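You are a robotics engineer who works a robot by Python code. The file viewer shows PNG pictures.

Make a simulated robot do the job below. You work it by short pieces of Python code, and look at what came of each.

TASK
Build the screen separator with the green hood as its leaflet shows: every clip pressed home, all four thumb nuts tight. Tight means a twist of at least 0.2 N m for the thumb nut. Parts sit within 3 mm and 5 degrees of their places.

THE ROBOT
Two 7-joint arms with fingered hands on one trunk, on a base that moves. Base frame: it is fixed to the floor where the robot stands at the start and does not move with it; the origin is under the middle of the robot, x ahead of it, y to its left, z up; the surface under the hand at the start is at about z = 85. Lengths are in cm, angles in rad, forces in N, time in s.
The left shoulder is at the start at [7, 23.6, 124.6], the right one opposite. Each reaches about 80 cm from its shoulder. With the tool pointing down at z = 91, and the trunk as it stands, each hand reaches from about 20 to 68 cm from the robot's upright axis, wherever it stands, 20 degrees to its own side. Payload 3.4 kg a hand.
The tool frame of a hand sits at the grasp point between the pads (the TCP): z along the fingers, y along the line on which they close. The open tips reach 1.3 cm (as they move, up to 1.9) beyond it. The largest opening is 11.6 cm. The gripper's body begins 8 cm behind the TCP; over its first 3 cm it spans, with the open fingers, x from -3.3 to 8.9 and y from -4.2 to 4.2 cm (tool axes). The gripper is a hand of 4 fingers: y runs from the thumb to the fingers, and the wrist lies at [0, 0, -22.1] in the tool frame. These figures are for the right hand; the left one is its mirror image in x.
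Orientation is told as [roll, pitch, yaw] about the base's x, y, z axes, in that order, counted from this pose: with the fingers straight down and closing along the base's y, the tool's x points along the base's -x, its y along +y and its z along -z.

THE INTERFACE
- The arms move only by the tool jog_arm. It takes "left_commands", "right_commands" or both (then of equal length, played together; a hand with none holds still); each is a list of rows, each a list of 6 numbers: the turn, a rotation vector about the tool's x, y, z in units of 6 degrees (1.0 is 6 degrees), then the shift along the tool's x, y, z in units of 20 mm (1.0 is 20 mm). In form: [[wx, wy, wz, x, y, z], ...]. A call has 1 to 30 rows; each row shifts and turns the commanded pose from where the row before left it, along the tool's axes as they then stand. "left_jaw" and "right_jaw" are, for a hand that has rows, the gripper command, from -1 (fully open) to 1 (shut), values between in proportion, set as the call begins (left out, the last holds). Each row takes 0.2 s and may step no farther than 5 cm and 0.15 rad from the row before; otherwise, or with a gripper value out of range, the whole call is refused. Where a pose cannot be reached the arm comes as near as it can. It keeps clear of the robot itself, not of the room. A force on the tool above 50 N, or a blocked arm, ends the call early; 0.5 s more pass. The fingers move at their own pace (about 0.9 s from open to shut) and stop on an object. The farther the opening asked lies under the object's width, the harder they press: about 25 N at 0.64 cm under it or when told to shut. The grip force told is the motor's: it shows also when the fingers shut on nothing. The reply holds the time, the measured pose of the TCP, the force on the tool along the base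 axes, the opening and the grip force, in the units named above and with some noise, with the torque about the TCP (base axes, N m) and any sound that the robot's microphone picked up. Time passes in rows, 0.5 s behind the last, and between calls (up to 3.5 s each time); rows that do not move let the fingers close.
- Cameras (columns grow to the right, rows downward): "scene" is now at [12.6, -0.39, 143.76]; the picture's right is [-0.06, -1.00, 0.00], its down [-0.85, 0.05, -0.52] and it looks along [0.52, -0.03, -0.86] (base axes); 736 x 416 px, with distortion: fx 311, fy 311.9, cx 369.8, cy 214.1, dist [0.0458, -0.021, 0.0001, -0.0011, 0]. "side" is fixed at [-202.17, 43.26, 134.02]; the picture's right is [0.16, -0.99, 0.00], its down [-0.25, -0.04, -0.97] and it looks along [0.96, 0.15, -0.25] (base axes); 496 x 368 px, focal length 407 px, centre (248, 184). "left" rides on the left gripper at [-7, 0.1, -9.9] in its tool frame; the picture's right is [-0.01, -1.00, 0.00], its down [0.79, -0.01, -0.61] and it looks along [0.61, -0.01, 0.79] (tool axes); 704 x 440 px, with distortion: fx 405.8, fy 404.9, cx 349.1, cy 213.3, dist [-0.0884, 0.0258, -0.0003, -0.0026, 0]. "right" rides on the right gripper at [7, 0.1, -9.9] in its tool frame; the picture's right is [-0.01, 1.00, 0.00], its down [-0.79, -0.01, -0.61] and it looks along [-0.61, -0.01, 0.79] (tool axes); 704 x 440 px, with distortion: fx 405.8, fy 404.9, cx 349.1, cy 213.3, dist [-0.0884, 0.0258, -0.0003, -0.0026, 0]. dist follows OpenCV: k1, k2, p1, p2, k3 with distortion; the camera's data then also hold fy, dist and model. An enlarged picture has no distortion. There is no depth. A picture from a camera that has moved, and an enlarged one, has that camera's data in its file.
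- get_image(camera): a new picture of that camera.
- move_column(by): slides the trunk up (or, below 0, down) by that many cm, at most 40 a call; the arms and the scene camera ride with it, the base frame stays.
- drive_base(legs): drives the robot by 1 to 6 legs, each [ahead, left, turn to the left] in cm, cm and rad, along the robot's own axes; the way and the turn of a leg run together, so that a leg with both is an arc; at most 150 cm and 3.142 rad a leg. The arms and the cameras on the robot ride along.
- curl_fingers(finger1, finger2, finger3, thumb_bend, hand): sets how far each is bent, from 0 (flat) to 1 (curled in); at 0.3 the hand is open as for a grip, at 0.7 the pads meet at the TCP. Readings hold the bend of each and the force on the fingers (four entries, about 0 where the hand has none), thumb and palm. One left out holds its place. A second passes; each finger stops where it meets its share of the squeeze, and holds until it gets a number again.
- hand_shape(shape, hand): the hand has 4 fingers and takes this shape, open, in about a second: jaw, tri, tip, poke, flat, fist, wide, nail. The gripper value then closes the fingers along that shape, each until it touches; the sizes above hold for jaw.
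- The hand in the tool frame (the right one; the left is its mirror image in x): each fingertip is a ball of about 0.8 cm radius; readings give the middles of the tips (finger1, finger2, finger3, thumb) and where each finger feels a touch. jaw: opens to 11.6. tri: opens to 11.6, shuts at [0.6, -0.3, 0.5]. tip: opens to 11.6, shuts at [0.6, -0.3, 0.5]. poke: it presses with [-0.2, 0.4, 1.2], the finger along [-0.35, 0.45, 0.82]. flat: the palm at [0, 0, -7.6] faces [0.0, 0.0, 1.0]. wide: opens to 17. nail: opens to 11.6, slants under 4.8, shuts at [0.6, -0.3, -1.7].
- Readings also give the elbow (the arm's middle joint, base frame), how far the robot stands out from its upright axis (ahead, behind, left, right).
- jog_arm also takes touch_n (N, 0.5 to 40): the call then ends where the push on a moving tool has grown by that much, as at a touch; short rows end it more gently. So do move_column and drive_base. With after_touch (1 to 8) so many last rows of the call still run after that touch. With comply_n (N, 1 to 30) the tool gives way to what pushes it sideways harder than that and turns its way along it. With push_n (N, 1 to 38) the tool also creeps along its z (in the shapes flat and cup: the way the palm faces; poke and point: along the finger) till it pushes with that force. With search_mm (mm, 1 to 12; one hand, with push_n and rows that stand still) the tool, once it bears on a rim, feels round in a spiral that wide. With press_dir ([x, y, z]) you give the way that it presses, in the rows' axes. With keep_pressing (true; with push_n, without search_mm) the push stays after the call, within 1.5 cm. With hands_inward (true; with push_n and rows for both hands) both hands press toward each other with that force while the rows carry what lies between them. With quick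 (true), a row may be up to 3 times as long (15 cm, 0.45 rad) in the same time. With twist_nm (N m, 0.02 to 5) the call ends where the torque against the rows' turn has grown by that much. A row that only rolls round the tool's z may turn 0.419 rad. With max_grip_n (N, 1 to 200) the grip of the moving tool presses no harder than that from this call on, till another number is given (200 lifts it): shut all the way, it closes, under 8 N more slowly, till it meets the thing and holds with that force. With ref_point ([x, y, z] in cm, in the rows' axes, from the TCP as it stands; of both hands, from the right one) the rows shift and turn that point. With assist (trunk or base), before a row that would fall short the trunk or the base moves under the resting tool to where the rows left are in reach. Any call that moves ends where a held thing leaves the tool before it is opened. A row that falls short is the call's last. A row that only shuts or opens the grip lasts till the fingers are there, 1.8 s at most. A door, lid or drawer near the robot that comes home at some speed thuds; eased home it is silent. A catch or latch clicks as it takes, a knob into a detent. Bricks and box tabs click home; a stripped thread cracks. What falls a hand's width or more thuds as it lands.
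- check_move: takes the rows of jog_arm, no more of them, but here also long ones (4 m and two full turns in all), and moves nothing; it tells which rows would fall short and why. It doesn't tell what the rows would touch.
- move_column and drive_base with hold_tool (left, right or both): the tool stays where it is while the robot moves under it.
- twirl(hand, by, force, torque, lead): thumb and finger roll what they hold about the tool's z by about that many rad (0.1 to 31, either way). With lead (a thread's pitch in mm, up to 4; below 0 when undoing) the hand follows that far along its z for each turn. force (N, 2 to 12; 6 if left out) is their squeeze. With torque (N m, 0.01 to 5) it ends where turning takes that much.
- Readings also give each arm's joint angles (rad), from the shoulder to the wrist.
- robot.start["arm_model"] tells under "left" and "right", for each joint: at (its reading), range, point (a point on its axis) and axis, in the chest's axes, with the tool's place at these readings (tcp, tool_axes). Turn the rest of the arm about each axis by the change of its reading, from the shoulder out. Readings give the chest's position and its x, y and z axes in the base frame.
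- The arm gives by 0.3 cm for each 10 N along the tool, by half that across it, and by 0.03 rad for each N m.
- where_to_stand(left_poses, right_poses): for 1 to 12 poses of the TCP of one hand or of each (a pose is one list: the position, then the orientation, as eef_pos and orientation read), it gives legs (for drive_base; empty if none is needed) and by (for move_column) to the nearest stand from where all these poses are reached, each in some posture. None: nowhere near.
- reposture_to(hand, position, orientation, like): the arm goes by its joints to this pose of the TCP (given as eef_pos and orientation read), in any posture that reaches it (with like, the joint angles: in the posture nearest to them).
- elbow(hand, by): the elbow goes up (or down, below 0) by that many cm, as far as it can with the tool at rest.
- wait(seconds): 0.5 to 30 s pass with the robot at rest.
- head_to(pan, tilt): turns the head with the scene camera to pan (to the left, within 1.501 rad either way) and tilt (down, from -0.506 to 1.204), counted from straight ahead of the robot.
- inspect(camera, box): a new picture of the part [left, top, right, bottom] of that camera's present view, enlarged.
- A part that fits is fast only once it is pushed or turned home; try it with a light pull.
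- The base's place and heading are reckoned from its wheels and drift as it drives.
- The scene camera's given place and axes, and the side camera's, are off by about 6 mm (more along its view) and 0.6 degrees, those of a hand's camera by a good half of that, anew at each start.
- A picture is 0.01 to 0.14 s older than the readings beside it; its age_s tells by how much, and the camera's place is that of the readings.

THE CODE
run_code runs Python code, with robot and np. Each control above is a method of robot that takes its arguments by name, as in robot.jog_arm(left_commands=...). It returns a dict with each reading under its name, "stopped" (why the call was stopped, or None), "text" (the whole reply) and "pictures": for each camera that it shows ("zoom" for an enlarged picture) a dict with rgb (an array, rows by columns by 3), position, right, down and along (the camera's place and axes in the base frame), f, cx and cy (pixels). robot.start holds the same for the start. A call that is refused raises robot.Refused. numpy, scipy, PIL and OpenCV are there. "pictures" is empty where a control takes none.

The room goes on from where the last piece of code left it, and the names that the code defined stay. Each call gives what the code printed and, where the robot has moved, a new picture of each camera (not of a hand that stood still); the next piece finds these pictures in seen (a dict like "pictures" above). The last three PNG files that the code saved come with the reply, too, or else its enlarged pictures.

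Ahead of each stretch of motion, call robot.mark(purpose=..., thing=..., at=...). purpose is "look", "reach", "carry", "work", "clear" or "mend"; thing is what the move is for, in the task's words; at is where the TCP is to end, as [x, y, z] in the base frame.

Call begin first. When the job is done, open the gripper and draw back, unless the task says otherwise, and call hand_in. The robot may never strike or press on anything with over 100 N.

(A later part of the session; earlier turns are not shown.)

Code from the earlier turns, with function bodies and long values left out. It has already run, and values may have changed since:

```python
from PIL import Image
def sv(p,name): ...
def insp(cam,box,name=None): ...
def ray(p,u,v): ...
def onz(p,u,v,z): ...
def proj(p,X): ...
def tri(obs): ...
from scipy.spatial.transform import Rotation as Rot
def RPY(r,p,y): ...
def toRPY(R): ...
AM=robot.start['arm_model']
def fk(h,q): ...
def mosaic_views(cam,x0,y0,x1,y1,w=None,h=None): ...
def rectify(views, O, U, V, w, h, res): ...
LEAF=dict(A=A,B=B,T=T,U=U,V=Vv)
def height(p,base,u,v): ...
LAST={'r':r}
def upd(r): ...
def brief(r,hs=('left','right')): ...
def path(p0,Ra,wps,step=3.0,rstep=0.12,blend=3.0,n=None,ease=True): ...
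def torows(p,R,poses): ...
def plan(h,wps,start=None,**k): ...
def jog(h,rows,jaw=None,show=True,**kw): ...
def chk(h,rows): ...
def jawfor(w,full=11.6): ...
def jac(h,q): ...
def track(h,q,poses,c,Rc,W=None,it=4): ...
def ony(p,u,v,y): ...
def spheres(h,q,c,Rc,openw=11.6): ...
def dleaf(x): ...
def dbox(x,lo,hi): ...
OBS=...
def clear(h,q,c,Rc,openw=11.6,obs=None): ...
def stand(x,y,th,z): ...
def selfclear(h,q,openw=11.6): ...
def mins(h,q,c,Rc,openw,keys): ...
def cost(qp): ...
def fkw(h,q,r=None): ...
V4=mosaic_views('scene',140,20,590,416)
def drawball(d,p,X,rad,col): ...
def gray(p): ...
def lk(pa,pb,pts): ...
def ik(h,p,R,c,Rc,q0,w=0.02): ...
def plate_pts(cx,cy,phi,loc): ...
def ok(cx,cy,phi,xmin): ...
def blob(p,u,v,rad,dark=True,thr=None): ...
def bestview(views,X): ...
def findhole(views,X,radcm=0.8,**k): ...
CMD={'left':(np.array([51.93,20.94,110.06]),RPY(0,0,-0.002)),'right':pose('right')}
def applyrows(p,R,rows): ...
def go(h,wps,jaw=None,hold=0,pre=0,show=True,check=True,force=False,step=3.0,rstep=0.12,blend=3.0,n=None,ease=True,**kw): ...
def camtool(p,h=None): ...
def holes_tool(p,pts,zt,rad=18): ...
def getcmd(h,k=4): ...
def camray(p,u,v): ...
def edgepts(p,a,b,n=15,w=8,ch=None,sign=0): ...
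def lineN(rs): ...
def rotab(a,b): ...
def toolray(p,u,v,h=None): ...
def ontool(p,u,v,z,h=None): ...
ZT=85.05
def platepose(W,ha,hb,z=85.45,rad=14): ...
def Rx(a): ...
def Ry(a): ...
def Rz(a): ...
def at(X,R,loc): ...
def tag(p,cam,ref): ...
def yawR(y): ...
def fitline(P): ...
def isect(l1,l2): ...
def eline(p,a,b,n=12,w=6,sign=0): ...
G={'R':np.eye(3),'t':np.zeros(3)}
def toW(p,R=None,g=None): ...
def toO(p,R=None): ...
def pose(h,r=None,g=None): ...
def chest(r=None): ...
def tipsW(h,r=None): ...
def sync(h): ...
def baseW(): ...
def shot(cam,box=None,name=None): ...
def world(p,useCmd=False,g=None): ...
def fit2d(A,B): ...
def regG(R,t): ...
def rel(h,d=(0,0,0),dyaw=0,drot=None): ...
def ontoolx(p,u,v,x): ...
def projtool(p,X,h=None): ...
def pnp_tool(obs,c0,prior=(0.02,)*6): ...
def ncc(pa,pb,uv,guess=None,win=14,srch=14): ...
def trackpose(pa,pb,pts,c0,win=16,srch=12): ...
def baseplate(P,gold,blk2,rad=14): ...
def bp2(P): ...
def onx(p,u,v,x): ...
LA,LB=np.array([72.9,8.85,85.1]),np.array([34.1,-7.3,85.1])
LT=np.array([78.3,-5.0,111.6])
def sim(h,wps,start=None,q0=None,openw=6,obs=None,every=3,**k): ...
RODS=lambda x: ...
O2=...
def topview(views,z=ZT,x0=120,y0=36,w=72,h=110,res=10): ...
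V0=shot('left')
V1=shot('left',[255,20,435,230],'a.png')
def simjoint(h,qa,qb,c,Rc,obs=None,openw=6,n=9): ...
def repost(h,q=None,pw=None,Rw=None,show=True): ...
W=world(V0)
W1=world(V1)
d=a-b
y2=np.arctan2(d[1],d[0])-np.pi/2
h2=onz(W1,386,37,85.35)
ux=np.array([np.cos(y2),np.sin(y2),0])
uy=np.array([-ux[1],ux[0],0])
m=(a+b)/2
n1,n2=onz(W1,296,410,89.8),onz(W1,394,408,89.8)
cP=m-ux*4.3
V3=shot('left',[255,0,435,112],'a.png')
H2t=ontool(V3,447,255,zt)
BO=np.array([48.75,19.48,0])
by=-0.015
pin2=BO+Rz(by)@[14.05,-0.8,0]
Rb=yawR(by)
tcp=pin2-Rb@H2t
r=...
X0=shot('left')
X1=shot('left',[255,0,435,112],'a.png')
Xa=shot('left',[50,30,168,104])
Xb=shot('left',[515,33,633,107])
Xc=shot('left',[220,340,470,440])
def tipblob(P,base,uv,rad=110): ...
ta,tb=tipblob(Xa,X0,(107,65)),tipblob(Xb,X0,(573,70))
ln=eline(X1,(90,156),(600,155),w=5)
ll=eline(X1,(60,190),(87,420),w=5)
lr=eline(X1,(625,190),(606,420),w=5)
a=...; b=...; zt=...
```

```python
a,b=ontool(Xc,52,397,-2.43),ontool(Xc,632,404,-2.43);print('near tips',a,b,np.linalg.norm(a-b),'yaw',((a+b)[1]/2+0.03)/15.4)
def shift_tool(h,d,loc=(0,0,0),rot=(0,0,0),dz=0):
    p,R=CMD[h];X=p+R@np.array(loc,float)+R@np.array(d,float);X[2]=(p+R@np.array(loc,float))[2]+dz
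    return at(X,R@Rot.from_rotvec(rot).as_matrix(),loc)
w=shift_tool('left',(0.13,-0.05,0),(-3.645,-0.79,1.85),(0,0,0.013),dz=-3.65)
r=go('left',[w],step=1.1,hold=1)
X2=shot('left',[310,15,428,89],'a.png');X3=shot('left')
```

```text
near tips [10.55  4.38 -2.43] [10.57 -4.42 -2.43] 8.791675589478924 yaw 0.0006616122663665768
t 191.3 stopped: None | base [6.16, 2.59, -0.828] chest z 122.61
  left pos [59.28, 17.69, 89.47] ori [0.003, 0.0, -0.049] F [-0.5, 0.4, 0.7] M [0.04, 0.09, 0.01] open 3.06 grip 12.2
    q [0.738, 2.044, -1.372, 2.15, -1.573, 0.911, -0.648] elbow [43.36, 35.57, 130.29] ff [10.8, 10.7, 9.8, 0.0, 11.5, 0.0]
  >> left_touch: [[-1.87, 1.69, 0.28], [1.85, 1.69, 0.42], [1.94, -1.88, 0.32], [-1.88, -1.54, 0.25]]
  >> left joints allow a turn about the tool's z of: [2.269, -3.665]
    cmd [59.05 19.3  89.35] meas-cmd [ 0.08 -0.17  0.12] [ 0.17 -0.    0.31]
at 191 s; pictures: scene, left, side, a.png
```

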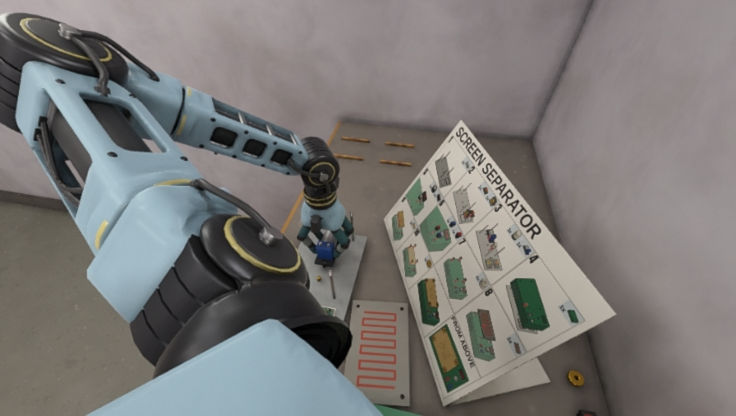

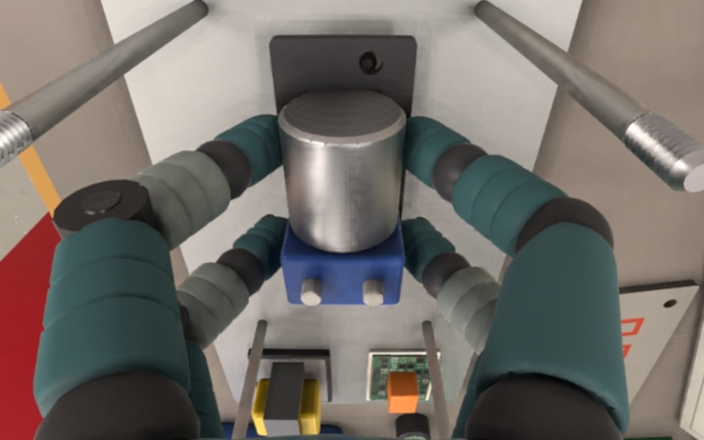

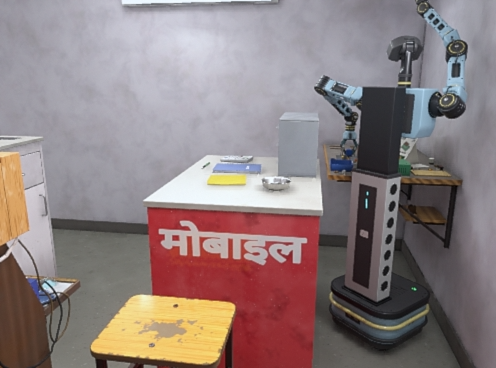

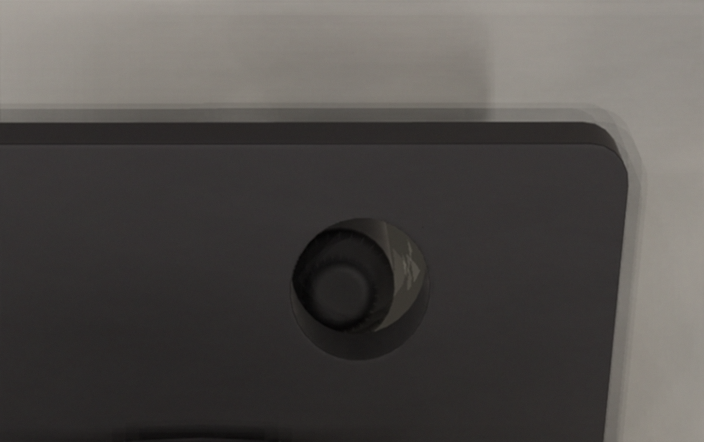

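```python
for z in(3.45,3.55,3.65):
    F=[ontool(X3,*x,z) for x in((200,9.5),(483,9),(262,324),(427,324))];print(z,F,np.linalg.norm(F[0]-F[1]),np.linalg.norm(F[2]-F[3]),np.linalg.norm(F[0]-F[2]))
for z in(2.3,2.4,2.5): print('pin',ontool(X2,341,292,z))
print('hole',ontool(X2,360,288,1.85),ontool(X2,359,262,2.25))
```

```text
3.45 [array([-4.8 ,  4.43,  3.45]), array([-4.91, -4.26,  3.45]), array([10.51,  4.35,  3.45]), array([10.37, -4.42,  3.45])] 8.695354239122974 8.76653547737823 15.306876947543635
3.55 [array([-4.78,  4.47,  3.55]), array([-4.9 , -4.29,  3.55]), array([10.64,  4.38,  3.55]), array([10.5 , -4.45,  3.55])] 8.760148234943562 8.831859884810259 15.420937133441868
3.65 [array([-4.77,  4.5 ,  3.65]), array([-4.88, -4.32,  3.65]), array([10.77,  4.42,  3.65]), array([10.63, -4.48,  3.65])] 8.824942230764153 8.897184292242288 15.53499731934011
pin [-3.49 -0.72  2.3 ]
pin [-3.46 -0.72  2.4 ]
pin [-3.43 -0.73  2.5 ]
hole [-3.65 -0.8   1.85] [-3.66 -0.81  2.25]
at 191 s; pictures: none, as the robot has not moved
```

```python
r=go('left',[shift_tool('left',(0.2,0.075,0),(-3.645,-0.79,1.85),(0,0,0.003),dz=0.0)],n=1,hold=1,show=False)
X4=shot('left',[310,15,428,89],'a.png')
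r=go('left',[rel('left',(0,0,-1.7))],step=0.2,ease=False,touch_n=6)
X5=shot('left',[310,15,428,89],'b.png')
```

```text
t 194.2 stopped: stopped in row 9 (left hand): the force on the tool changed by as much as was asked; the commanded pose now lies on the row's line, as far along as the tool got | base [6.16, 2.59, -0.828] chest z 122.59
  left pos [59.05, 17.91, 88.27] ori [0.001, 0.007, -0.059] F [0.9, 1.2, 2.0] M [0.07, 0.1, 0.0] open 3.05 grip 11.9
    q [0.719, 2.018, -1.391, 2.133, -1.592, 0.883, -0.648] elbow [43.61, 35.54, 129.78] ff [11.0, 11.2, 11.4, 0.0, 10.3, 0.0]
  >> left_touch: [[-1.96, 1.63, 0.32], [1.91, 1.71, 0.4], [1.93, -1.83, 0.38], [-1.89, -1.66, 0.27]]
  >> left joints allow a turn about the tool's z of: [2.269, -3.665]
  >> stopped in row 9 (left hand): the force on the tool changed by as much as was asked; the commanded pose now lies on the row's line, as far along as the tool got
at 194 s; pictures: scene, left, side, a.png, b.png
```

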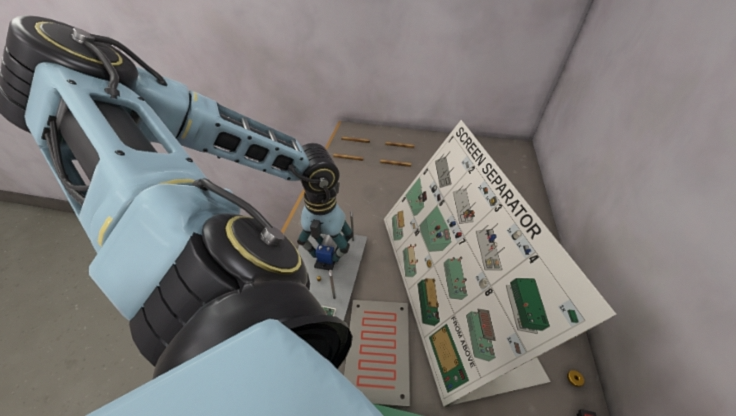

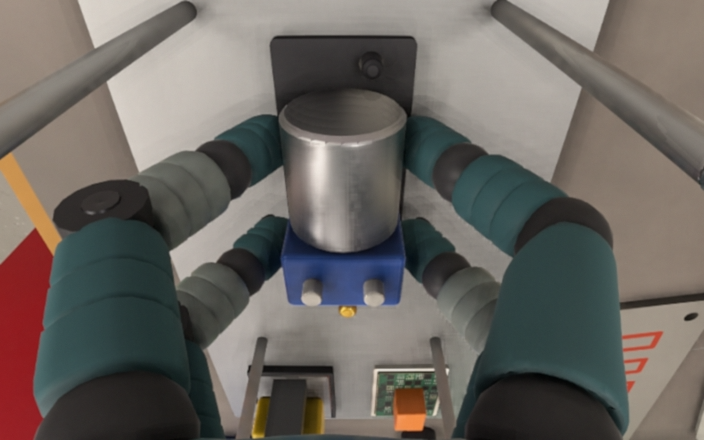

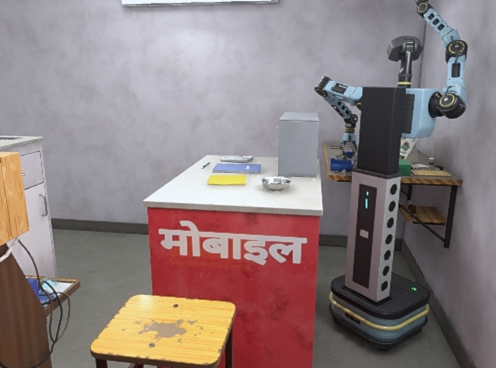

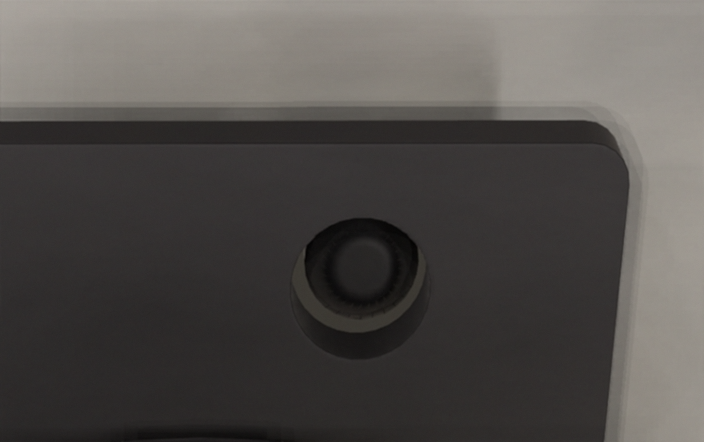

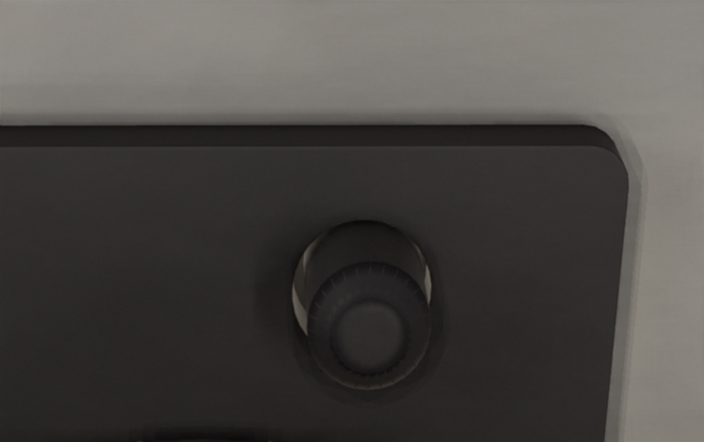

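```python
robot.mark(purpose='work',thing='pump',at=[58.9,19.3,88.1])
r=go('left',[],hold=7,push_n=15)
X6=shot('left');X7=shot('left',[310,15,428,89],'a.png')
lL=eline(X6,(80,12),(125,125),w=6);lR=eline(X6,(610,10),(560,160),w=6)
for z in(2.15,2.25,2.35): 
    a,b=ontool(X6,*lL[0],z),ontool(X6,*lR[0],z);print(z,a[1]-b[1]+0.015*(a[0]-b[0]))
```

```text
t 195.8 stopped: None | base [6.16, 2.59, -0.828] chest z 122.6
  left pos [59.09, 17.87, 88.17] ori [0.001, 0.003, -0.057] F [-0.1, 0.8, 12.3] M [-0.01, 0.17, -0.01] open 3.06 grip 11.5
    q [0.717, 2.012, -1.393, 2.124, -1.592, 0.88, -0.649] elbow [43.72, 35.48, 129.91] ff [11.7, 12.4, 12.1, 0.1, 10.2, 0.0]
  >> left_mean force: [1.12, 1.35, 9.95]
  >> left_touch: [[-1.94, 1.54, 0.29], [1.91, 1.64, 0.39], [1.94, -1.97, 0.43], [-1.9, -1.66, 0.29]]
  >> right_mean force: [0.13, 0.18, -0.17]
  >> left joints allow a turn about the tool's z of: [2.269, -3.665]
2.15 14.843794170334522
2.25 14.966267719594708
2.35 15.088741268854893
at 196 s; pictures: scene, side, a.png
```

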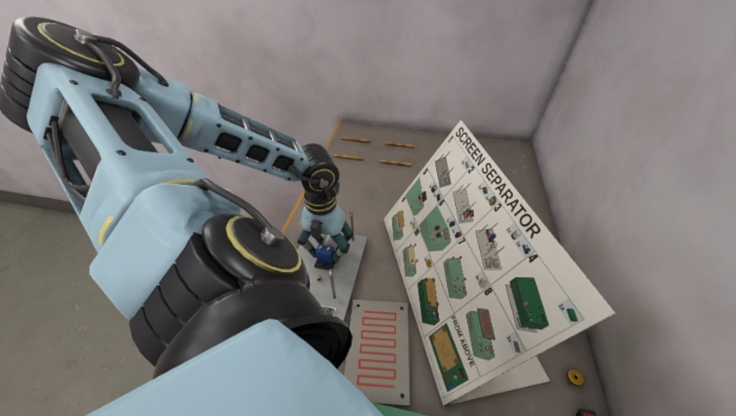

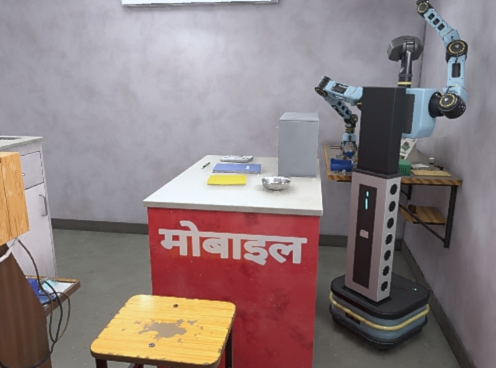

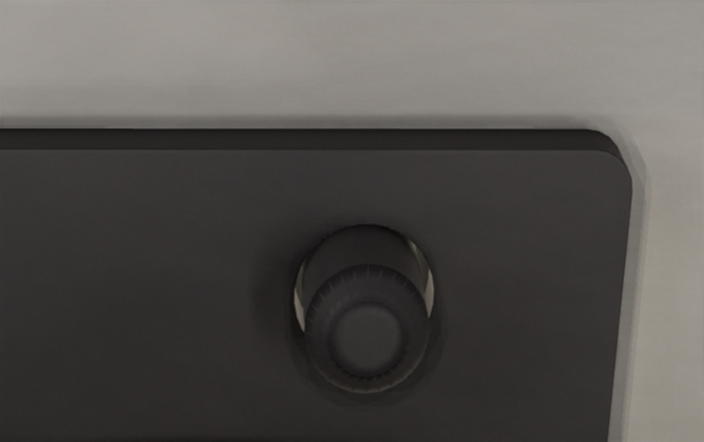

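```python
robot.mark(purpose='clear',thing='pump',at=[58.9,22,103])
p,R=CMD['left']
r=go('left',[([p[0],p[1],88.25],R)],n=1,hold=2,jaw=jawfor(4.6),show=False)
r=go('left',[([p[0],p[1],97.5],R),([56.5,21,103],yawR(0))],step=2.2,blend=1.5,hold=1)
Y0=shot('left');sy=shot('scene',[285,225,375,320],'a.png')
def swivels(h,p,R,c,Rc,seeds):
    out=[]
    for q0 in seeds:
        q,e=ik(h,p,R,c,Rc,np.array(q0,float),w=0.01)
        if e>0.05: continue
        rg=np.array(AM[h]['range'])
        for sg in(1,-1):
            qq=q.copy();prev=None
            for k in range(22):
                n=np.linalg.svd(jac(h,qq)[2])[2][-1]
                n=n*sg*np.sign(n[2]+1e-9) if prev is None else n*np.sign(n@prev)
                prev=n;q2=track(h,qq+0.22*n,[(p,R)],c,Rc,it=2)[0]
                if q2[3]>0.1 or np.any(q2[0]<=rg[:,0]+1e-6) or np.any(q2[0]>=rg[:,1]-1e-6): break
                qq=q2[0];out.append(qq.copy())
        out.append(q)
    return out
def margin(h,q):
    rg=np.array(AM[h]['range']);return np.minimum(q-rg[:,0],rg[:,1]-q).min()
OR={'wall':OBS['wall'],'leaf':dleaf}
Rj=yawR(-2.09);pj=at([50.5,-28.6,88.0],Rj,[-1.9,0,0.45])[0]
for st in((10,9,.52,143),(10,9,.52,135),(12,9,.35,143),(10,9,0,143),(4,9,.52,143),(4,9,.52,135),(0,9,.35,140),(0,9,.6,135)):
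    c,Rc=stand(*st);sol=swivels('right',pj,Rj,c,Rc,[[1.6,.9,-2,1.5,-2.2,1,0],[1.6,.9,-2,1.5,1,-1,0],[1.5,0.2,2,1.5,2,1,0]])
    sc=[]
    for q in sol:
        S=spheres('right',q,c,Rc,4);arm=[s for s in S if s[2] in('upper','elbow','fore')]
        w=min(OR['wall'](x)-rad for x,rad,n in arm);l=min(dleaf(x)-rad for x,rad,n in arm);sc.append((min(w,l,margin('right',q)*12),w,l,q))
    sc.sort(key=lambda x:-x[0]);print(st,len(sol),[(round(s[0],1),round(s[1],1),round(s[2],1),s[3]) for s in sc[:1]], [(round(s[0],1),s[3]) for s in sc if s[3][2]<0][:1])
```

```text
t 199.2 stopped: None | base [6.16, 2.59, -0.828] chest z 122.72
  left pos [56.74, 19.8, 102.88] ori [0.001, 0.005, -0.031] F [0.8, 0.3, -0.7] M [0.0, -0.01, 0.0] open 4.58 grip 0.1
    q [0.902, 2.403, -1.152, 2.306, -1.246, 1.213, -0.831] elbow [34.02, 37.52, 135.0] ff [0.0, 0.0, 0.0, 0.0, 0.0, 0.0]
  >> left joints allow a turn about the tool's z of: [2.094, -4.014]
    cmd [ 56.5  21.  103. ] meas-cmd [ 0.04  0.17 -0.12] [ 0.06  0.29 -0.26]
(10, 9, 0.52, 143) 57 [(np.float64(1.7), np.float64(1.7), np.float64(2.1), array([-0.64,  0.44,  0.54,  1.6 ,  0.69, -1.25,  0.54]))] [(np.float64(-3.2), array([ 1.27,  1.51, -2.54,  1.6 ,  1.4 , -0.3 ,  1.27]))]
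(10, 9, 0.52, 135) 79 [(np.float64(2.3), np.float64(2.3), np.float64(5.6), array([-0.83,  2.06, -0.67,  1.87,  2.62, -0.02,  0.37]))] [(np.float64(2.3), array([-0.83,  2.06, -0.67,  1.87,  2.62, -0.02,  0.37]))]
(12, 9, 0.35, 143) 60 [(np.float64(1.8), np.float64(5.7), np.float64(1.8), array([1.2 , 0.  , 2.36, 1.63, 2.12, 0.88, 2.02]))] [(np.float64(-5.8), array([ 1.36,  1.34, -2.56,  1.63,  1.3 , -0.39,  1.37]))]
(10, 9, 0, 143) 47 [(np.float64(1.5), np.float64(4.8), np.float64(3.1), array([ 1.35, -0.21,  2.44,  1.33,  1.61,  0.64,  2.42]))] [(np.float64(1.5), array([ 0.09,  0.41, -0.09,  1.33,  0.42, -1.4 ,  0.51]))]
(4, 9, 0.52, 143) 58 [(np.float64(1.8), np.float64(1.8), np.float64(2.0), array([-0.45,  0.57,  0.46,  1.4 , -2.42,  1.27, -2.6 ]))] [(np.float64(-1.1), array([ 1.25,  1.39, -2.49,  1.4 , -1.28,  0.36, -2.25]))]
(4, 9, 0.52, 135) 57 [(np.float64(2.7), np.float64(2.7), np.float64(5.1), array([-0.92,  2.05, -0.49,  1.68,  2.62, -0.2 ,  0.4 ]))] [(np.float64(2.7), array([-0.92,  2.05, -0.49,  1.68,  2.62, -0.2 ,  0.4 ]))]
(0, 9, 0.35, 140) 58 [(np.float64(1.9), np.float64(5.2), np.float64(1.9), array([1.34, 0.15, 2.36, 1.27, 1.6 , 0.79, 2.48]))] [(np.float64(-1.6), array([-0.06,  0.81, -0.03,  1.27, -2.29,  1.29, -2.48]))]
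(0, 9, 0.6, 135) 54 [(np.float64(2.8), np.float64(2.8), np.float64(4.9), array([-0.82,  1.93, -0.54,  1.55,  2.57, -0.31,  0.4 ]))] [(np.float64(2.8), array([-0.82,  1.93, -0.54,  1.55,  2.57, -0.31,  0.4 ]))]
at 199 s; pictures: scene, left, side, a.png
```

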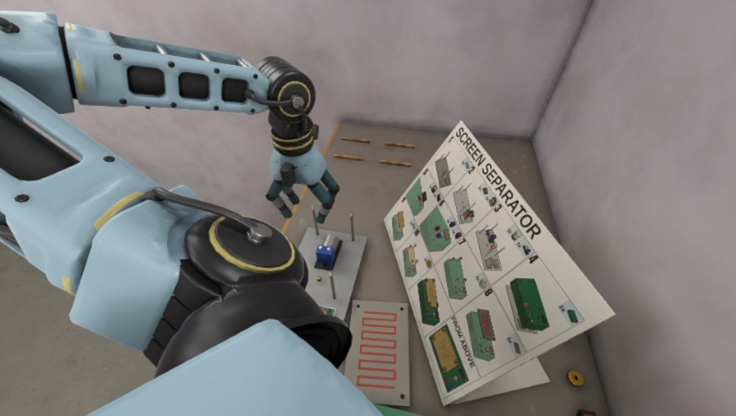

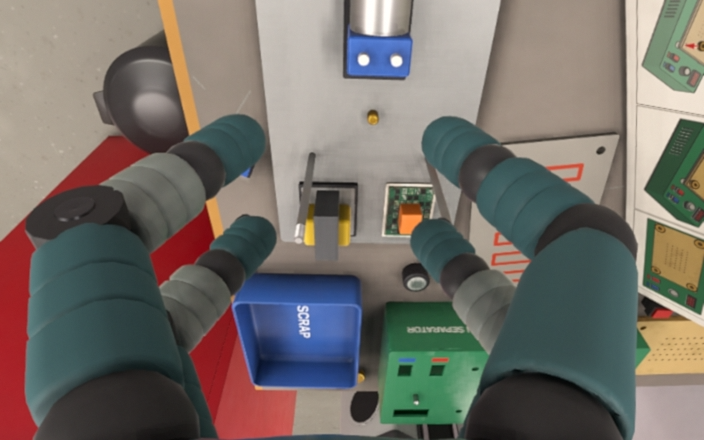

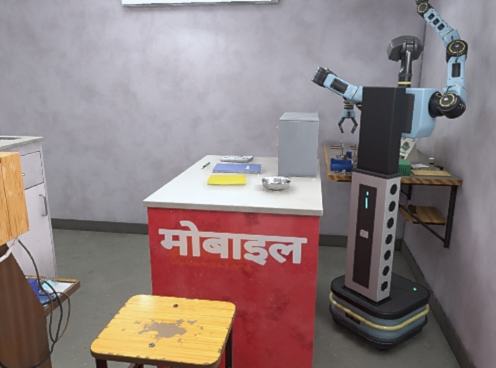

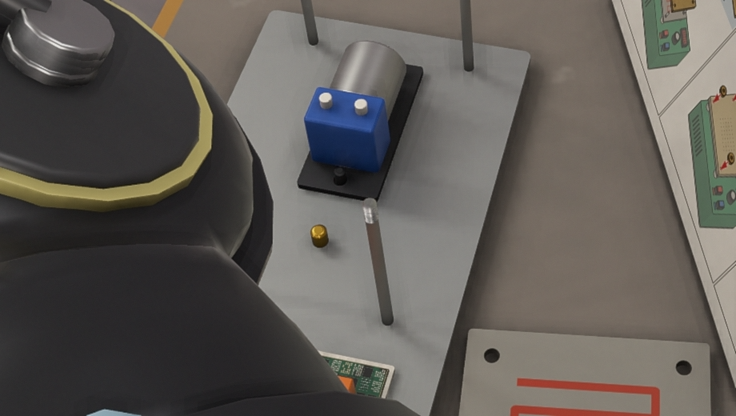

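```python
print(OBS.keys(),O2.keys())
print(AM['right']['range'],AM['left']['range'])
print(G,baseW(),chest())
print(LAST['r']['text'])
p=shot('scene');sv(p,'a.png');p=robot.get_image(camera='side')['pictures']['side'];sv(p,'b.png')
```

```text
dict_keys(['wall', 'leaf', 'box', 'counter', 'lamp']) dict_keys(['leaf', 'rods', 'table', 'batten'])
[[-1.15192, 2.96706], [-0.40143, 2.56563], [-2.56563, 2.56563], [0.03491, 2.51327], [-2.86234, 2.86234], [-2.00713, 2.00713], [-3.00197, 3.00197]] [[-1.15192, 2.96706], [-0.40143, 2.56563], [-2.56563, 2.56563], [0.03491, 2.51327], [-2.86234, 2.86234], [-2.00713, 2.00713], [-3.00197, 3.00197]]
{'R': array([[ 1.  , -0.03,  0.  ],
       [ 0.03,  1.  ,  0.  ],
       [ 0.  ,  0.  ,  1.  ]]), 't': array([ 0.34, -0.12,  0.  ])} [ 6.43  2.63 -0.8 ] (array([  6.87,   3.03, 122.72]), array([[ 0.7 ,  0.72,  0.  ],
       [-0.72,  0.7 ,  0.  ],
       [-0.  , -0.  ,  1.  ]]))
time: 199.2
left_eef_pos: [56.74, 19.8, 102.88]
left_orientation: [0.001, 0.005, -0.031]
left_force: [0.8, 0.3, -0.7]
left_moment: [0.0, -0.01, 0.0]
left_opening: 4.58
left_gripper_force: 0.1
left_shape: tip
left_bend: [0.55, 0.54, 0.54, 0.54]
left_finger forces: [0.0, 0.0, 0.0, 0.0, 0.0, 0.0]
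left_fingertips: [[-1.9, 3.02, 0.39], [1.95, 3.17, 0.3], [1.85, -3.11, 0.39], [-1.92, -3.12, 0.47]]
left_joint angles: [0.902, 2.403, -1.152, 2.306, -1.246, 1.213, -0.831]
left_elbow: [34.02, 37.52, 135.0]
right_eef_pos: [37.45, -6.32, 186.23]
right_orientation: [-2.584, -0.106, 2.161]
right_force: [0.6, -0.3, -0.5]
right_moment: [-0.02, -0.02, 0.0]
right_opening: 11.61
right_gripper_force: 0.0
right_shape: jaw
right_bend: [0.3, 0.3, 0.3, 0.3]
right_finger forces: [0.1, 0.0, 0.1, 0.0, 0.0, 0.0]
right_fingertips: [[1.9, 6.62, 0.46], [-1.93, 6.66, 0.5], [-1.87, -6.59, 0.42], [1.95, -6.57, 0.43]]
right_joint angles: [2.609, -0.18, -1.173, 0.744, 2.726, 0.316, 2.817]
right_elbow: [7.49, -22.28, 146.16]
left joints allow a turn about the tool's z of: [2.094, -4.014]
trunk travel left (down, up): [-73.3, 20.7]
robot x, y, heading: [6.16, 2.59, -0.828]
stands out: [35.3, 26.3, 56.0, 29.5]
chest position: [6.61, 2.98, 122.72]
chest axes: [[0.6777, -0.7353, -0.0009], [0.7353, 0.6777, -0.002], [0.0021, 0.0007, 1.0]]
head pan, tilt: [0.998, 0.799]
at 199 s; pictures: a.png, b.png
```

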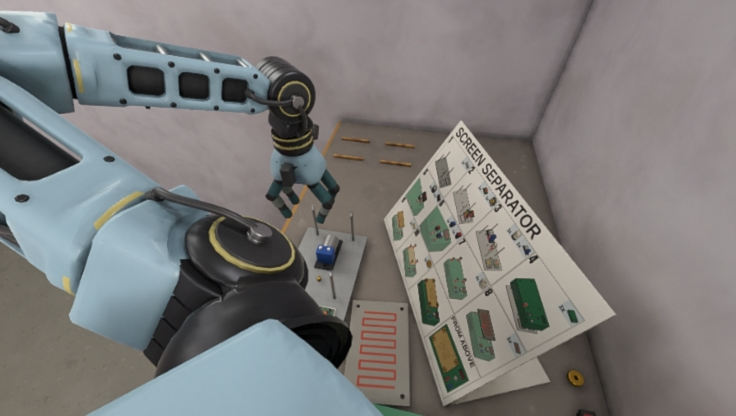

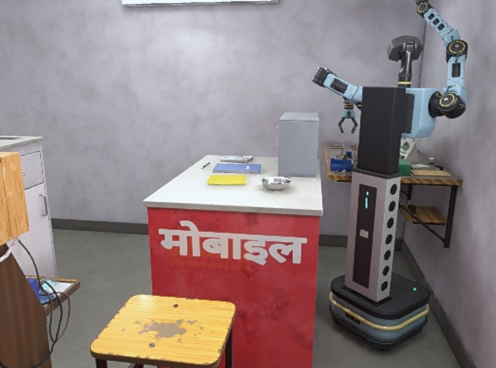

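```python
import os
print(LEAF.keys())
im=rectify(V4,[70,36,ZT],[0,-1,0],[-1,0,0],72,60,16);Image.fromarray(im).save('a.png')
for k,v in LEAF.items(): print(k,type(v), getattr(v,'shape',None))
print(os.listdir('pics')[:10],len(os.listdir('pics')))
```

```text
dict_keys(['A', 'B', 'T', 'U', 'V'])
A <class 'numpy.ndarray'> (3,)
B <class 'numpy.ndarray'> (3,)
T <class 'numpy.ndarray'> (3,)
U <class 'numpy.ndarray'> (3,)
V <class 'numpy.ndarray'> (3,)
['011_zoom.png', '424_side.png', '106_zoom.png', '001_scene.png', '122_zoom.png', '404_zoom.png', '266_left.png', '183_side.png', '265_left.png', '090_zoom.json'] 900
at 199 s; pictures: a.png
```

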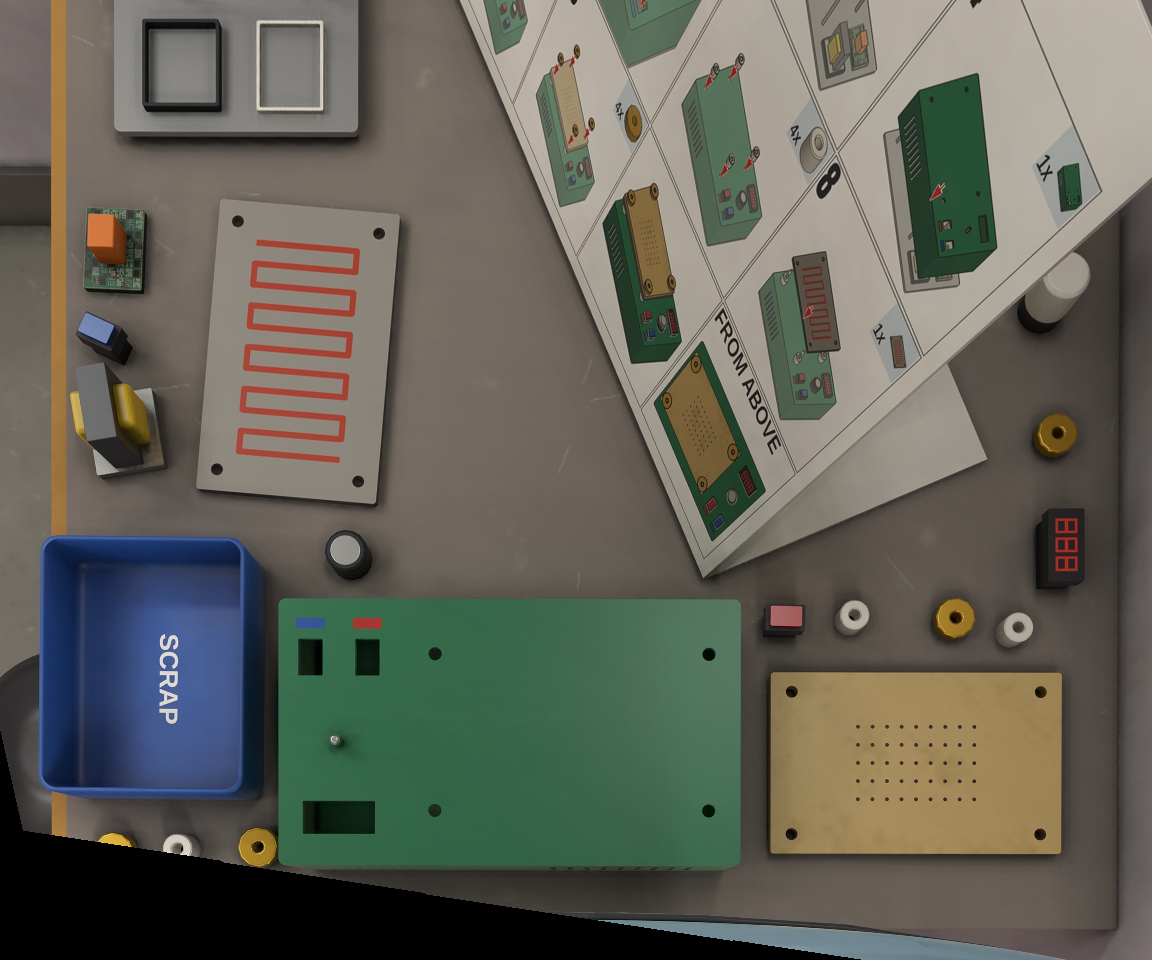

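```python
print(LEAF)
U=(LB-LA)/np.linalg.norm(LB-LA);V=(LT-LA);V=V-(V@U)*U;hh=np.linalg.norm(V);V=V/hh
print(hh)
im=rectify(V4,LA+V*hh,U,-V,42.1,hh,34);Image.fromarray(im).save('a.png')
```

```text
{'A': array([72.8 ,  8.45, 85.3 ]), 'B': array([33.99, -7.71, 85.3 ]), 'T': array([ 78.6 ,  -5.46, 111.56]), 'U': array([-0.92, -0.38,  0.  ]), 'V': array([-0.19,  0.46, -0.87])}
30.38287380046437
at 199 s; pictures: a.png
```

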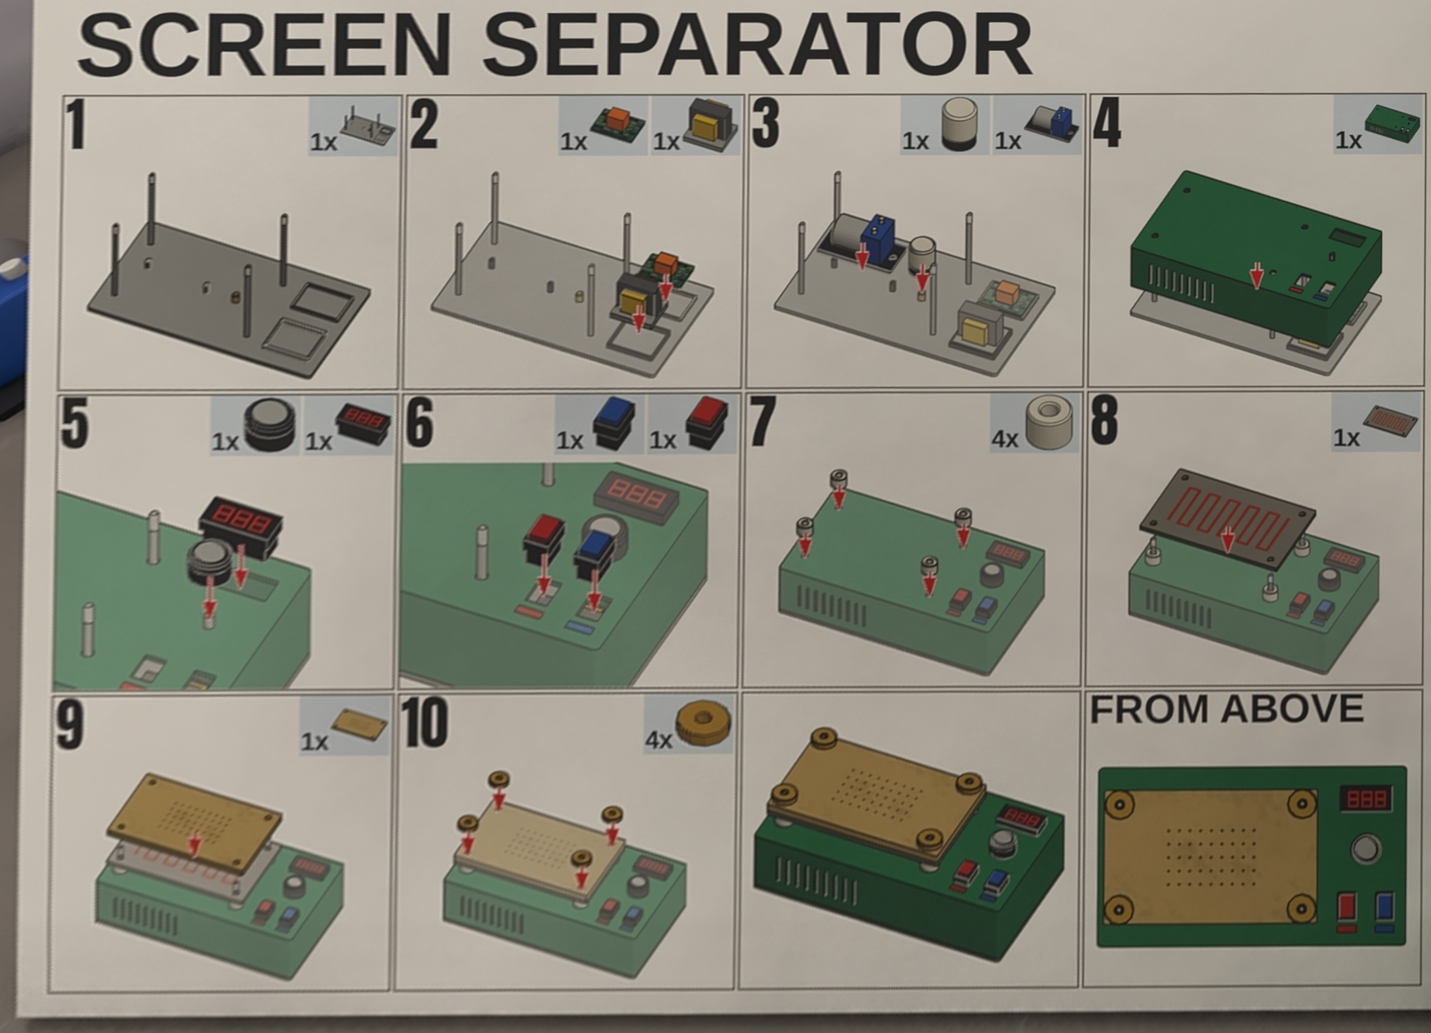

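```python
import time
JAR=np.array([50.5,-28.6,88.0])
c0,Rc0=chest()
q0=np.array(LAST['r']['left_joint angles'])
p_,R_,P_=fk('left',q0);print('sh',c0+Rc0@P_[1],'links',np.linalg.norm(P_[3]-P_[1]),np.linalg.norm(P_[5]-P_[3]))
ob={'wall':OBS['wall'],'leaf':dleaf}
res=[]
t0=time.time()
for cz in (126,131,136,141):
    c=c0.copy();c[2]=cz
    for yaw in (0,0.4,0.8,1.2,2.0,2.5,3.14):
        R=yawR(yaw);p,R=at(JAR,R,[1.9,0,0.3])
        Q=swivels('left',p,R,c,Rc0,[[0.9,2.0,-1.2,1.2,-1.2,0.8,-2.0],[0.9,2.0,-1.2,1.2,-1.2,0.8,2.0],[1.2,1.0,-1.2,1.2,1.2,-0.8,0]])
        best=None
        for q in Q:
            cl=clear('left',q,c,Rc0,5,ob);m=min(cl['wall'][0],cl['leaf'][0]);mg=margin('left',q)
            if mg<0.1: continue
            if best is None or cl['leaf'][0]>best[1]['leaf'][0]: best=(m,cl,q,mg)
        if best: print(cz,yaw,best[1],best[2],round(best[3],2))
        else: print(cz,yaw,None,len(Q))
print(time.time()-t0)
```

```text
sh [ 28.38  14.76 122.7 ] links 27.497961238318673 30.489152345917308
126 0 {'wall': (-0.2, 'wrist'), 'leaf': (1.2, 'fore')} [ 1.68  0.16 -2.38  1.12 -1.04  0.94 -0.03] 0.18
126 0.4 {'wall': (0.5, 'wrist'), 'leaf': (0.7, 'fore')} [ 1.68  0.2  -2.35  1.17 -1.1   0.95  0.4 ] 0.21
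126 0.8 {'wall': (1.2, 'wrist'), 'leaf': (0.8, 'fore')} [ 1.74  0.18 -2.44  1.22 -1.02  0.89  0.8 ] 0.13
126 1.2 {'wall': (1.6, 'wrist'), 'leaf': (0.7, 'fore')} [ 1.76  0.17 -2.46  1.27 -1.02  0.87  1.23] 0.11
126 2.0 {'wall': (1.5, 'wrist'), 'leaf': (0.5, 'fore')} [ 1.75  0.18 -2.41  1.31 -1.09  0.88  2.1 ] 0.16
126 2.5 {'wall': (0.9, 'wrist'), 'leaf': (0.8, 'fore')} [ 1.77  0.13 -2.45  1.3  -1.03  0.85  2.59] 0.11
126 3.14 {'wall': (-0.2, 'wrist'), 'leaf': (1.0, 'fore')} [ 1.75  0.11 -2.43  1.24  2.12 -0.88  0.08] 0.13
131 0 {'wall': (-0.2, 'wrist'), 'leaf': (1.6, 'fore')} [ 1.55  0.1  -2.41  0.98 -1.03  0.89 -0.08] 0.15
131 0.4 {'wall': (0.5, 'wrist'), 'leaf': (1.2, 'fore')} [ 1.55  0.14 -2.38  1.04 -1.1   0.89  0.36] 0.19
131 0.8 {'wall': (1.2, 'wrist'), 'leaf': (1.2, 'fore')} [ 1.6   0.12 -2.46  1.09 -1.03  0.84  0.77] 0.11
131 1.2 {'wall': (1.6, 'wrist'), 'leaf': (1.0, 'fore')} [ 1.61  0.14 -2.44  1.14  2.07 -0.83 -1.93] 0.13
131 2.0 {'wall': (1.5, 'wrist'), 'leaf': (1.1, 'fore')} [ 1.63  0.12 -2.46  1.19 -1.07  0.81  2.06] 0.1
131 2.5 {'wall': (0.9, 'wrist'), 'leaf': (1.1, 'fore')} [ 1.62  0.11 -2.44  1.17 -1.09  0.82  2.58] 0.12
131 3.14 {'wall': (-0.2, 'wrist'), 'leaf': (1.4, 'fore')} [ 1.61  0.06 -2.46  1.11  2.11 -0.83  0.05] 0.1
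136 0 {'wall': (-0.2, 'wrist'), 'leaf': (1.5, 'fore')} [ 1.36  0.05 -2.33  0.76 -1.11  0.9  -0.15] 0.23
136 0.4 {'wall': (0.5, 'wrist'), 'leaf': (1.5, 'fore')} [ 1.41  0.05 -2.43  0.83 -1.03  0.85  0.27] 0.14
136 0.8 {'wall': (1.2, 'wrist'), 'leaf': (1.4, 'fore')} [ 1.44  0.07 -2.46  0.9   2.12 -0.81 -2.44] 0.1
136 1.2 {'wall': (1.6, 'wrist'), 'leaf': (1.3, 'fore')} [ 1.45  0.08 -2.46  0.96 -1.06  0.8   1.15] 0.11
136 2.0 {'wall': (1.5, 'wrist'), 'leaf': (1.2, 'fore')} [ 1.46  0.08 -2.44  1.01  2.03 -0.79 -1.13] 0.13
136 2.5 {'wall': (0.9, 'wrist'), 'leaf': (1.2, 'fore')} [ 1.45  0.07 -2.41  0.99  2.   -0.81 -0.61] 0.16
136 3.14 {'wall': (-0.2, 'wrist'), 'leaf': (1.3, 'fore')} [ 1.41  0.04 -2.36  0.92  1.98 -0.85  0.02] 0.2
141 0 None 0
141 0.4 {'wall': (0.5, 'wrist'), 'leaf': (1.0, 'fore')} [ 1.16 -0.07 -2.39  0.43 -0.99  0.89  0.09] 0.18
141 0.8 {'wall': (1.2, 'wrist'), 'leaf': (1.1, 'fore')} [ 1.22 -0.03 -2.45  0.57 -0.97  0.83  0.56] 0.12
141 1.2 {'wall': (1.6, 'wrist'), 'leaf': (1.1, 'fore')} [ 1.25  0.   -2.43  0.67 -1.03  0.81  1.02] 0.14
141 2.0 {'wall': (1.5, 'wrist'), 'leaf': (1.2, 'fore')} [ 1.28 -0.   -2.46  0.74 -1.05  0.78  1.89] 0.11
141 2.5 {'wall': (0.9, 'wrist'), 'leaf': (1.1, 'fore')} [ 1.26 -0.01 -2.41  0.72  2.04 -0.8  -0.73] 0.16
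141 3.14 {'wall': (-0.2, 'wrist'), 'leaf': (1.1, 'fore')} [ 1.21 -0.06 -2.36  0.61  2.03 -0.85 -0.13] 0.21
81.24502849578857
at 199 s; pictures: none, as the robot has not moved
```

```python
def Rp(psi,th,yaw0=np.pi):
    return Rz(psi)@Rot.from_euler('y',-th).as_matrix()@yawR(yaw0)
# left arm while the base turns under it
b0=baseW();b1=np.array([0,7,0.]);q=np.array(LAST['r']['left_joint angles'])
for t in np.linspace(0,1,11):
    b=b0+(b1-b0)*t;c,Rc=stand(b[0],b[1],b[2],122.7)
    o=track('left',q,[CMD['left']],c,Rc,it=6)[0];q=o[0]
    print(round(t,1),q,'el',o[1],round(o[3],2),clear('left',q,c,Rc,5,{k:OBS[k] for k in('box','counter','leaf')}))
QL_A=q.copy()
cA,RcA=stand(0,7,0,122.7)
R=Rp(-0.33,1.05);p,R=at([50.5,-28.6,87.7],R,[-1.9,0,0.4]);print(p)
for seed in ([-0.2,0.1,0,1.8,0,0.6,0],[-0.2,0.1,0,1.8,1.5,0.6,0],[-0.2,0.1,0,1.8,-1.5,0.6,0],[-0.2,0.1,0,1.8,2.5,0.6,1],[-0.2,0.1,0,1.8,2.5,0.6,-2],[-0.2,0.1,0,1.8,0,-0.6,2],[-0.2,0.1,0,1.8,0,-0.6,-2],[-0.2,0.1,0,1.8,0,-0.6,0]):
    q,e=ik('right',p,R,cA,RcA,np.array(seed,float));P=fk('right',q)[2]
    print(q,round(e,2),'el',cA+RcA@P[3],'wr',cA+RcA@P[5],clear('right',q,cA,RcA,4.5,{k:OBS[k] for k in('wall','leaf')}))
```

```text
0.0 [ 0.9   2.4  -1.16  2.28 -1.25  1.21 -0.84] el [ 33.25  38.1  134.98] 0.0 {'box': (29.1, 'upper'), 'counter': (36.9, 'upper'), 'leaf': (19.7, 'tip')}
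0.1 [ 0.83  2.22 -1.02  2.23 -1.27  1.26 -0.77] el [ 34.33  40.12 133.67] 0.0 {'box': (27.9, 'upper'), 'counter': (35.3, 'upper'), 'leaf': (19.7, 'tip')}
0.2 [ 0.76  2.03 -0.87  2.17 -1.33  1.34 -0.7 ] el [ 35.32  42.02 131.4 ] 0.0 {'box': (26.3, 'upper'), 'counter': (33.6, 'upper'), 'leaf': (19.7, 'tip')}
0.3 [ 0.68  1.8  -0.7   2.1  -1.42  1.48 -0.64] el [ 36.23  43.65 127.53] 0.0 {'box': (24.1, 'upper'), 'counter': (31.6, 'upper'), 'leaf': (19.7, 'tip')}
0.4 [ 0.65  1.49 -0.54  2.01 -1.58  1.7  -0.6 ] el [ 37.02  44.13 121.26] 0.0 {'box': (21.9, 'upper'), 'counter': (29.2, 'upper'), 'leaf': (19.7, 'tip')}
0.5 [ 0.74  1.18 -0.52  1.91 -1.76  1.9  -0.63] el [ 37.28  42.72 115.74] 0.0 {'box': (19.9, 'upper'), 'counter': (26.7, 'upper'), 'leaf': (19.7, 'tip')}
0.6 [ 0.88  0.97 -0.61  1.8  -1.88  1.98 -0.67] el [ 36.89  41.41 113.81] 0.0 {'box': (17.9, 'upper'), 'counter': (25.2, 'upper'), 'leaf': (19.7, 'tip')}
0.7 [ 0.99  0.8  -0.7   1.68 -1.95  2.   -0.71] el [ 36.14  40.41 113.38] 0.0 {'box': (15.9, 'upper'), 'counter': (24.2, 'upper'), 'leaf': (19.7, 'tip')}
0.8 [ 1.08  0.65 -0.78  1.54 -2.01  2.   -0.77] el [ 35.13  39.46 113.65] 0.0 {'box': (13.7, 'upper'), 'counter': (23.5, 'upper'), 'leaf': (19.7, 'tip')}
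0.9 [ 1.16  0.49 -0.85  1.39 -2.06  1.98 -0.82] el [ 33.91  38.44 114.42] 0.0 {'box': (11.7, 'upper'), 'counter': (23.0, 'upper'), 'leaf': (19.7, 'tip')}
1.0 [ 1.24  0.33 -0.91  1.22 -2.09  1.94 -0.89] el [ 32.49  37.21 115.62] 0.0 {'box': (9.7, 'upper'), 'counter': (22.8, 'upper'), 'leaf': (19.7, 'tip')}
[ 51.07 -28.79  89.55]
[-0.1  -0.4   0.43  2.06 -0.03 -0.76  1.24] 0.0 el [ 6.84 -7.18 96.93] wr [ 32.9  -22.57 100.56] {'wall': (1.0, 'tip'), 'leaf': (2.6, 'wrist')}
[-0.23  0.73 -0.22  2.06  2.86  0.94 -0.46] 0.38 el [  4.86 -34.47 101.75] wr [ 32.75 -22.26 100.16] {'wall': (-7.1, 'elbow'), 'leaf': (2.6, 'wrist')}
[-0.1  -0.4   0.53  2.04 -2.86  0.74 -2.16] 2.37 el [ 6.6  -7.42 96.84] wr [ 31.4  -25.01  99.  ] {'wall': (0.1, 'knuckle'), 'leaf': (5.8, 'wrist')}
[-0.23  0.73 -0.22  2.06  2.86  0.94 -0.46] 0.38 el [  4.87 -34.48 101.76] wr [ 32.75 -22.26 100.16] {'wall': (-7.1, 'elbow'), 'leaf': (2.6, 'wrist')}
[-0.23  0.73 -0.21  2.06  2.86  0.93 -0.46] 0.38 el [  4.85 -34.46 101.74] wr [ 32.75 -22.26 100.16] {'wall': (-7.1, 'elbow'), 'leaf': (2.6, 'wrist')}
[-0.25  0.14  0.12  2.06 -0.18 -0.82  1.96] 0.0 el [  2.84 -20.82  95.79] wr [ 32.9  -22.57 100.57] {'wall': (1.0, 'tip'), 'leaf': (2.6, 'wrist')}
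[ 0.4   1.23 -1.05  2.06 -0.2  -1.06 -3.  ] 0.0 el [ 12.54 -41.74 112.7 ] wr [ 32.9  -22.57 100.57] {'wall': (-14.3, 'elbow'), 'leaf': (2.6, 'wrist')}
[-0.1  -0.4   0.43  2.06 -0.03 -0.76  1.24] 0.0 el [ 6.84 -7.18 96.93] wr [ 32.9  -22.57 100.56] {'wall': (1.0, 'tip'), 'leaf': (2.6, 'wrist')}
at 199 s; pictures: none, as the robot has not moved
```

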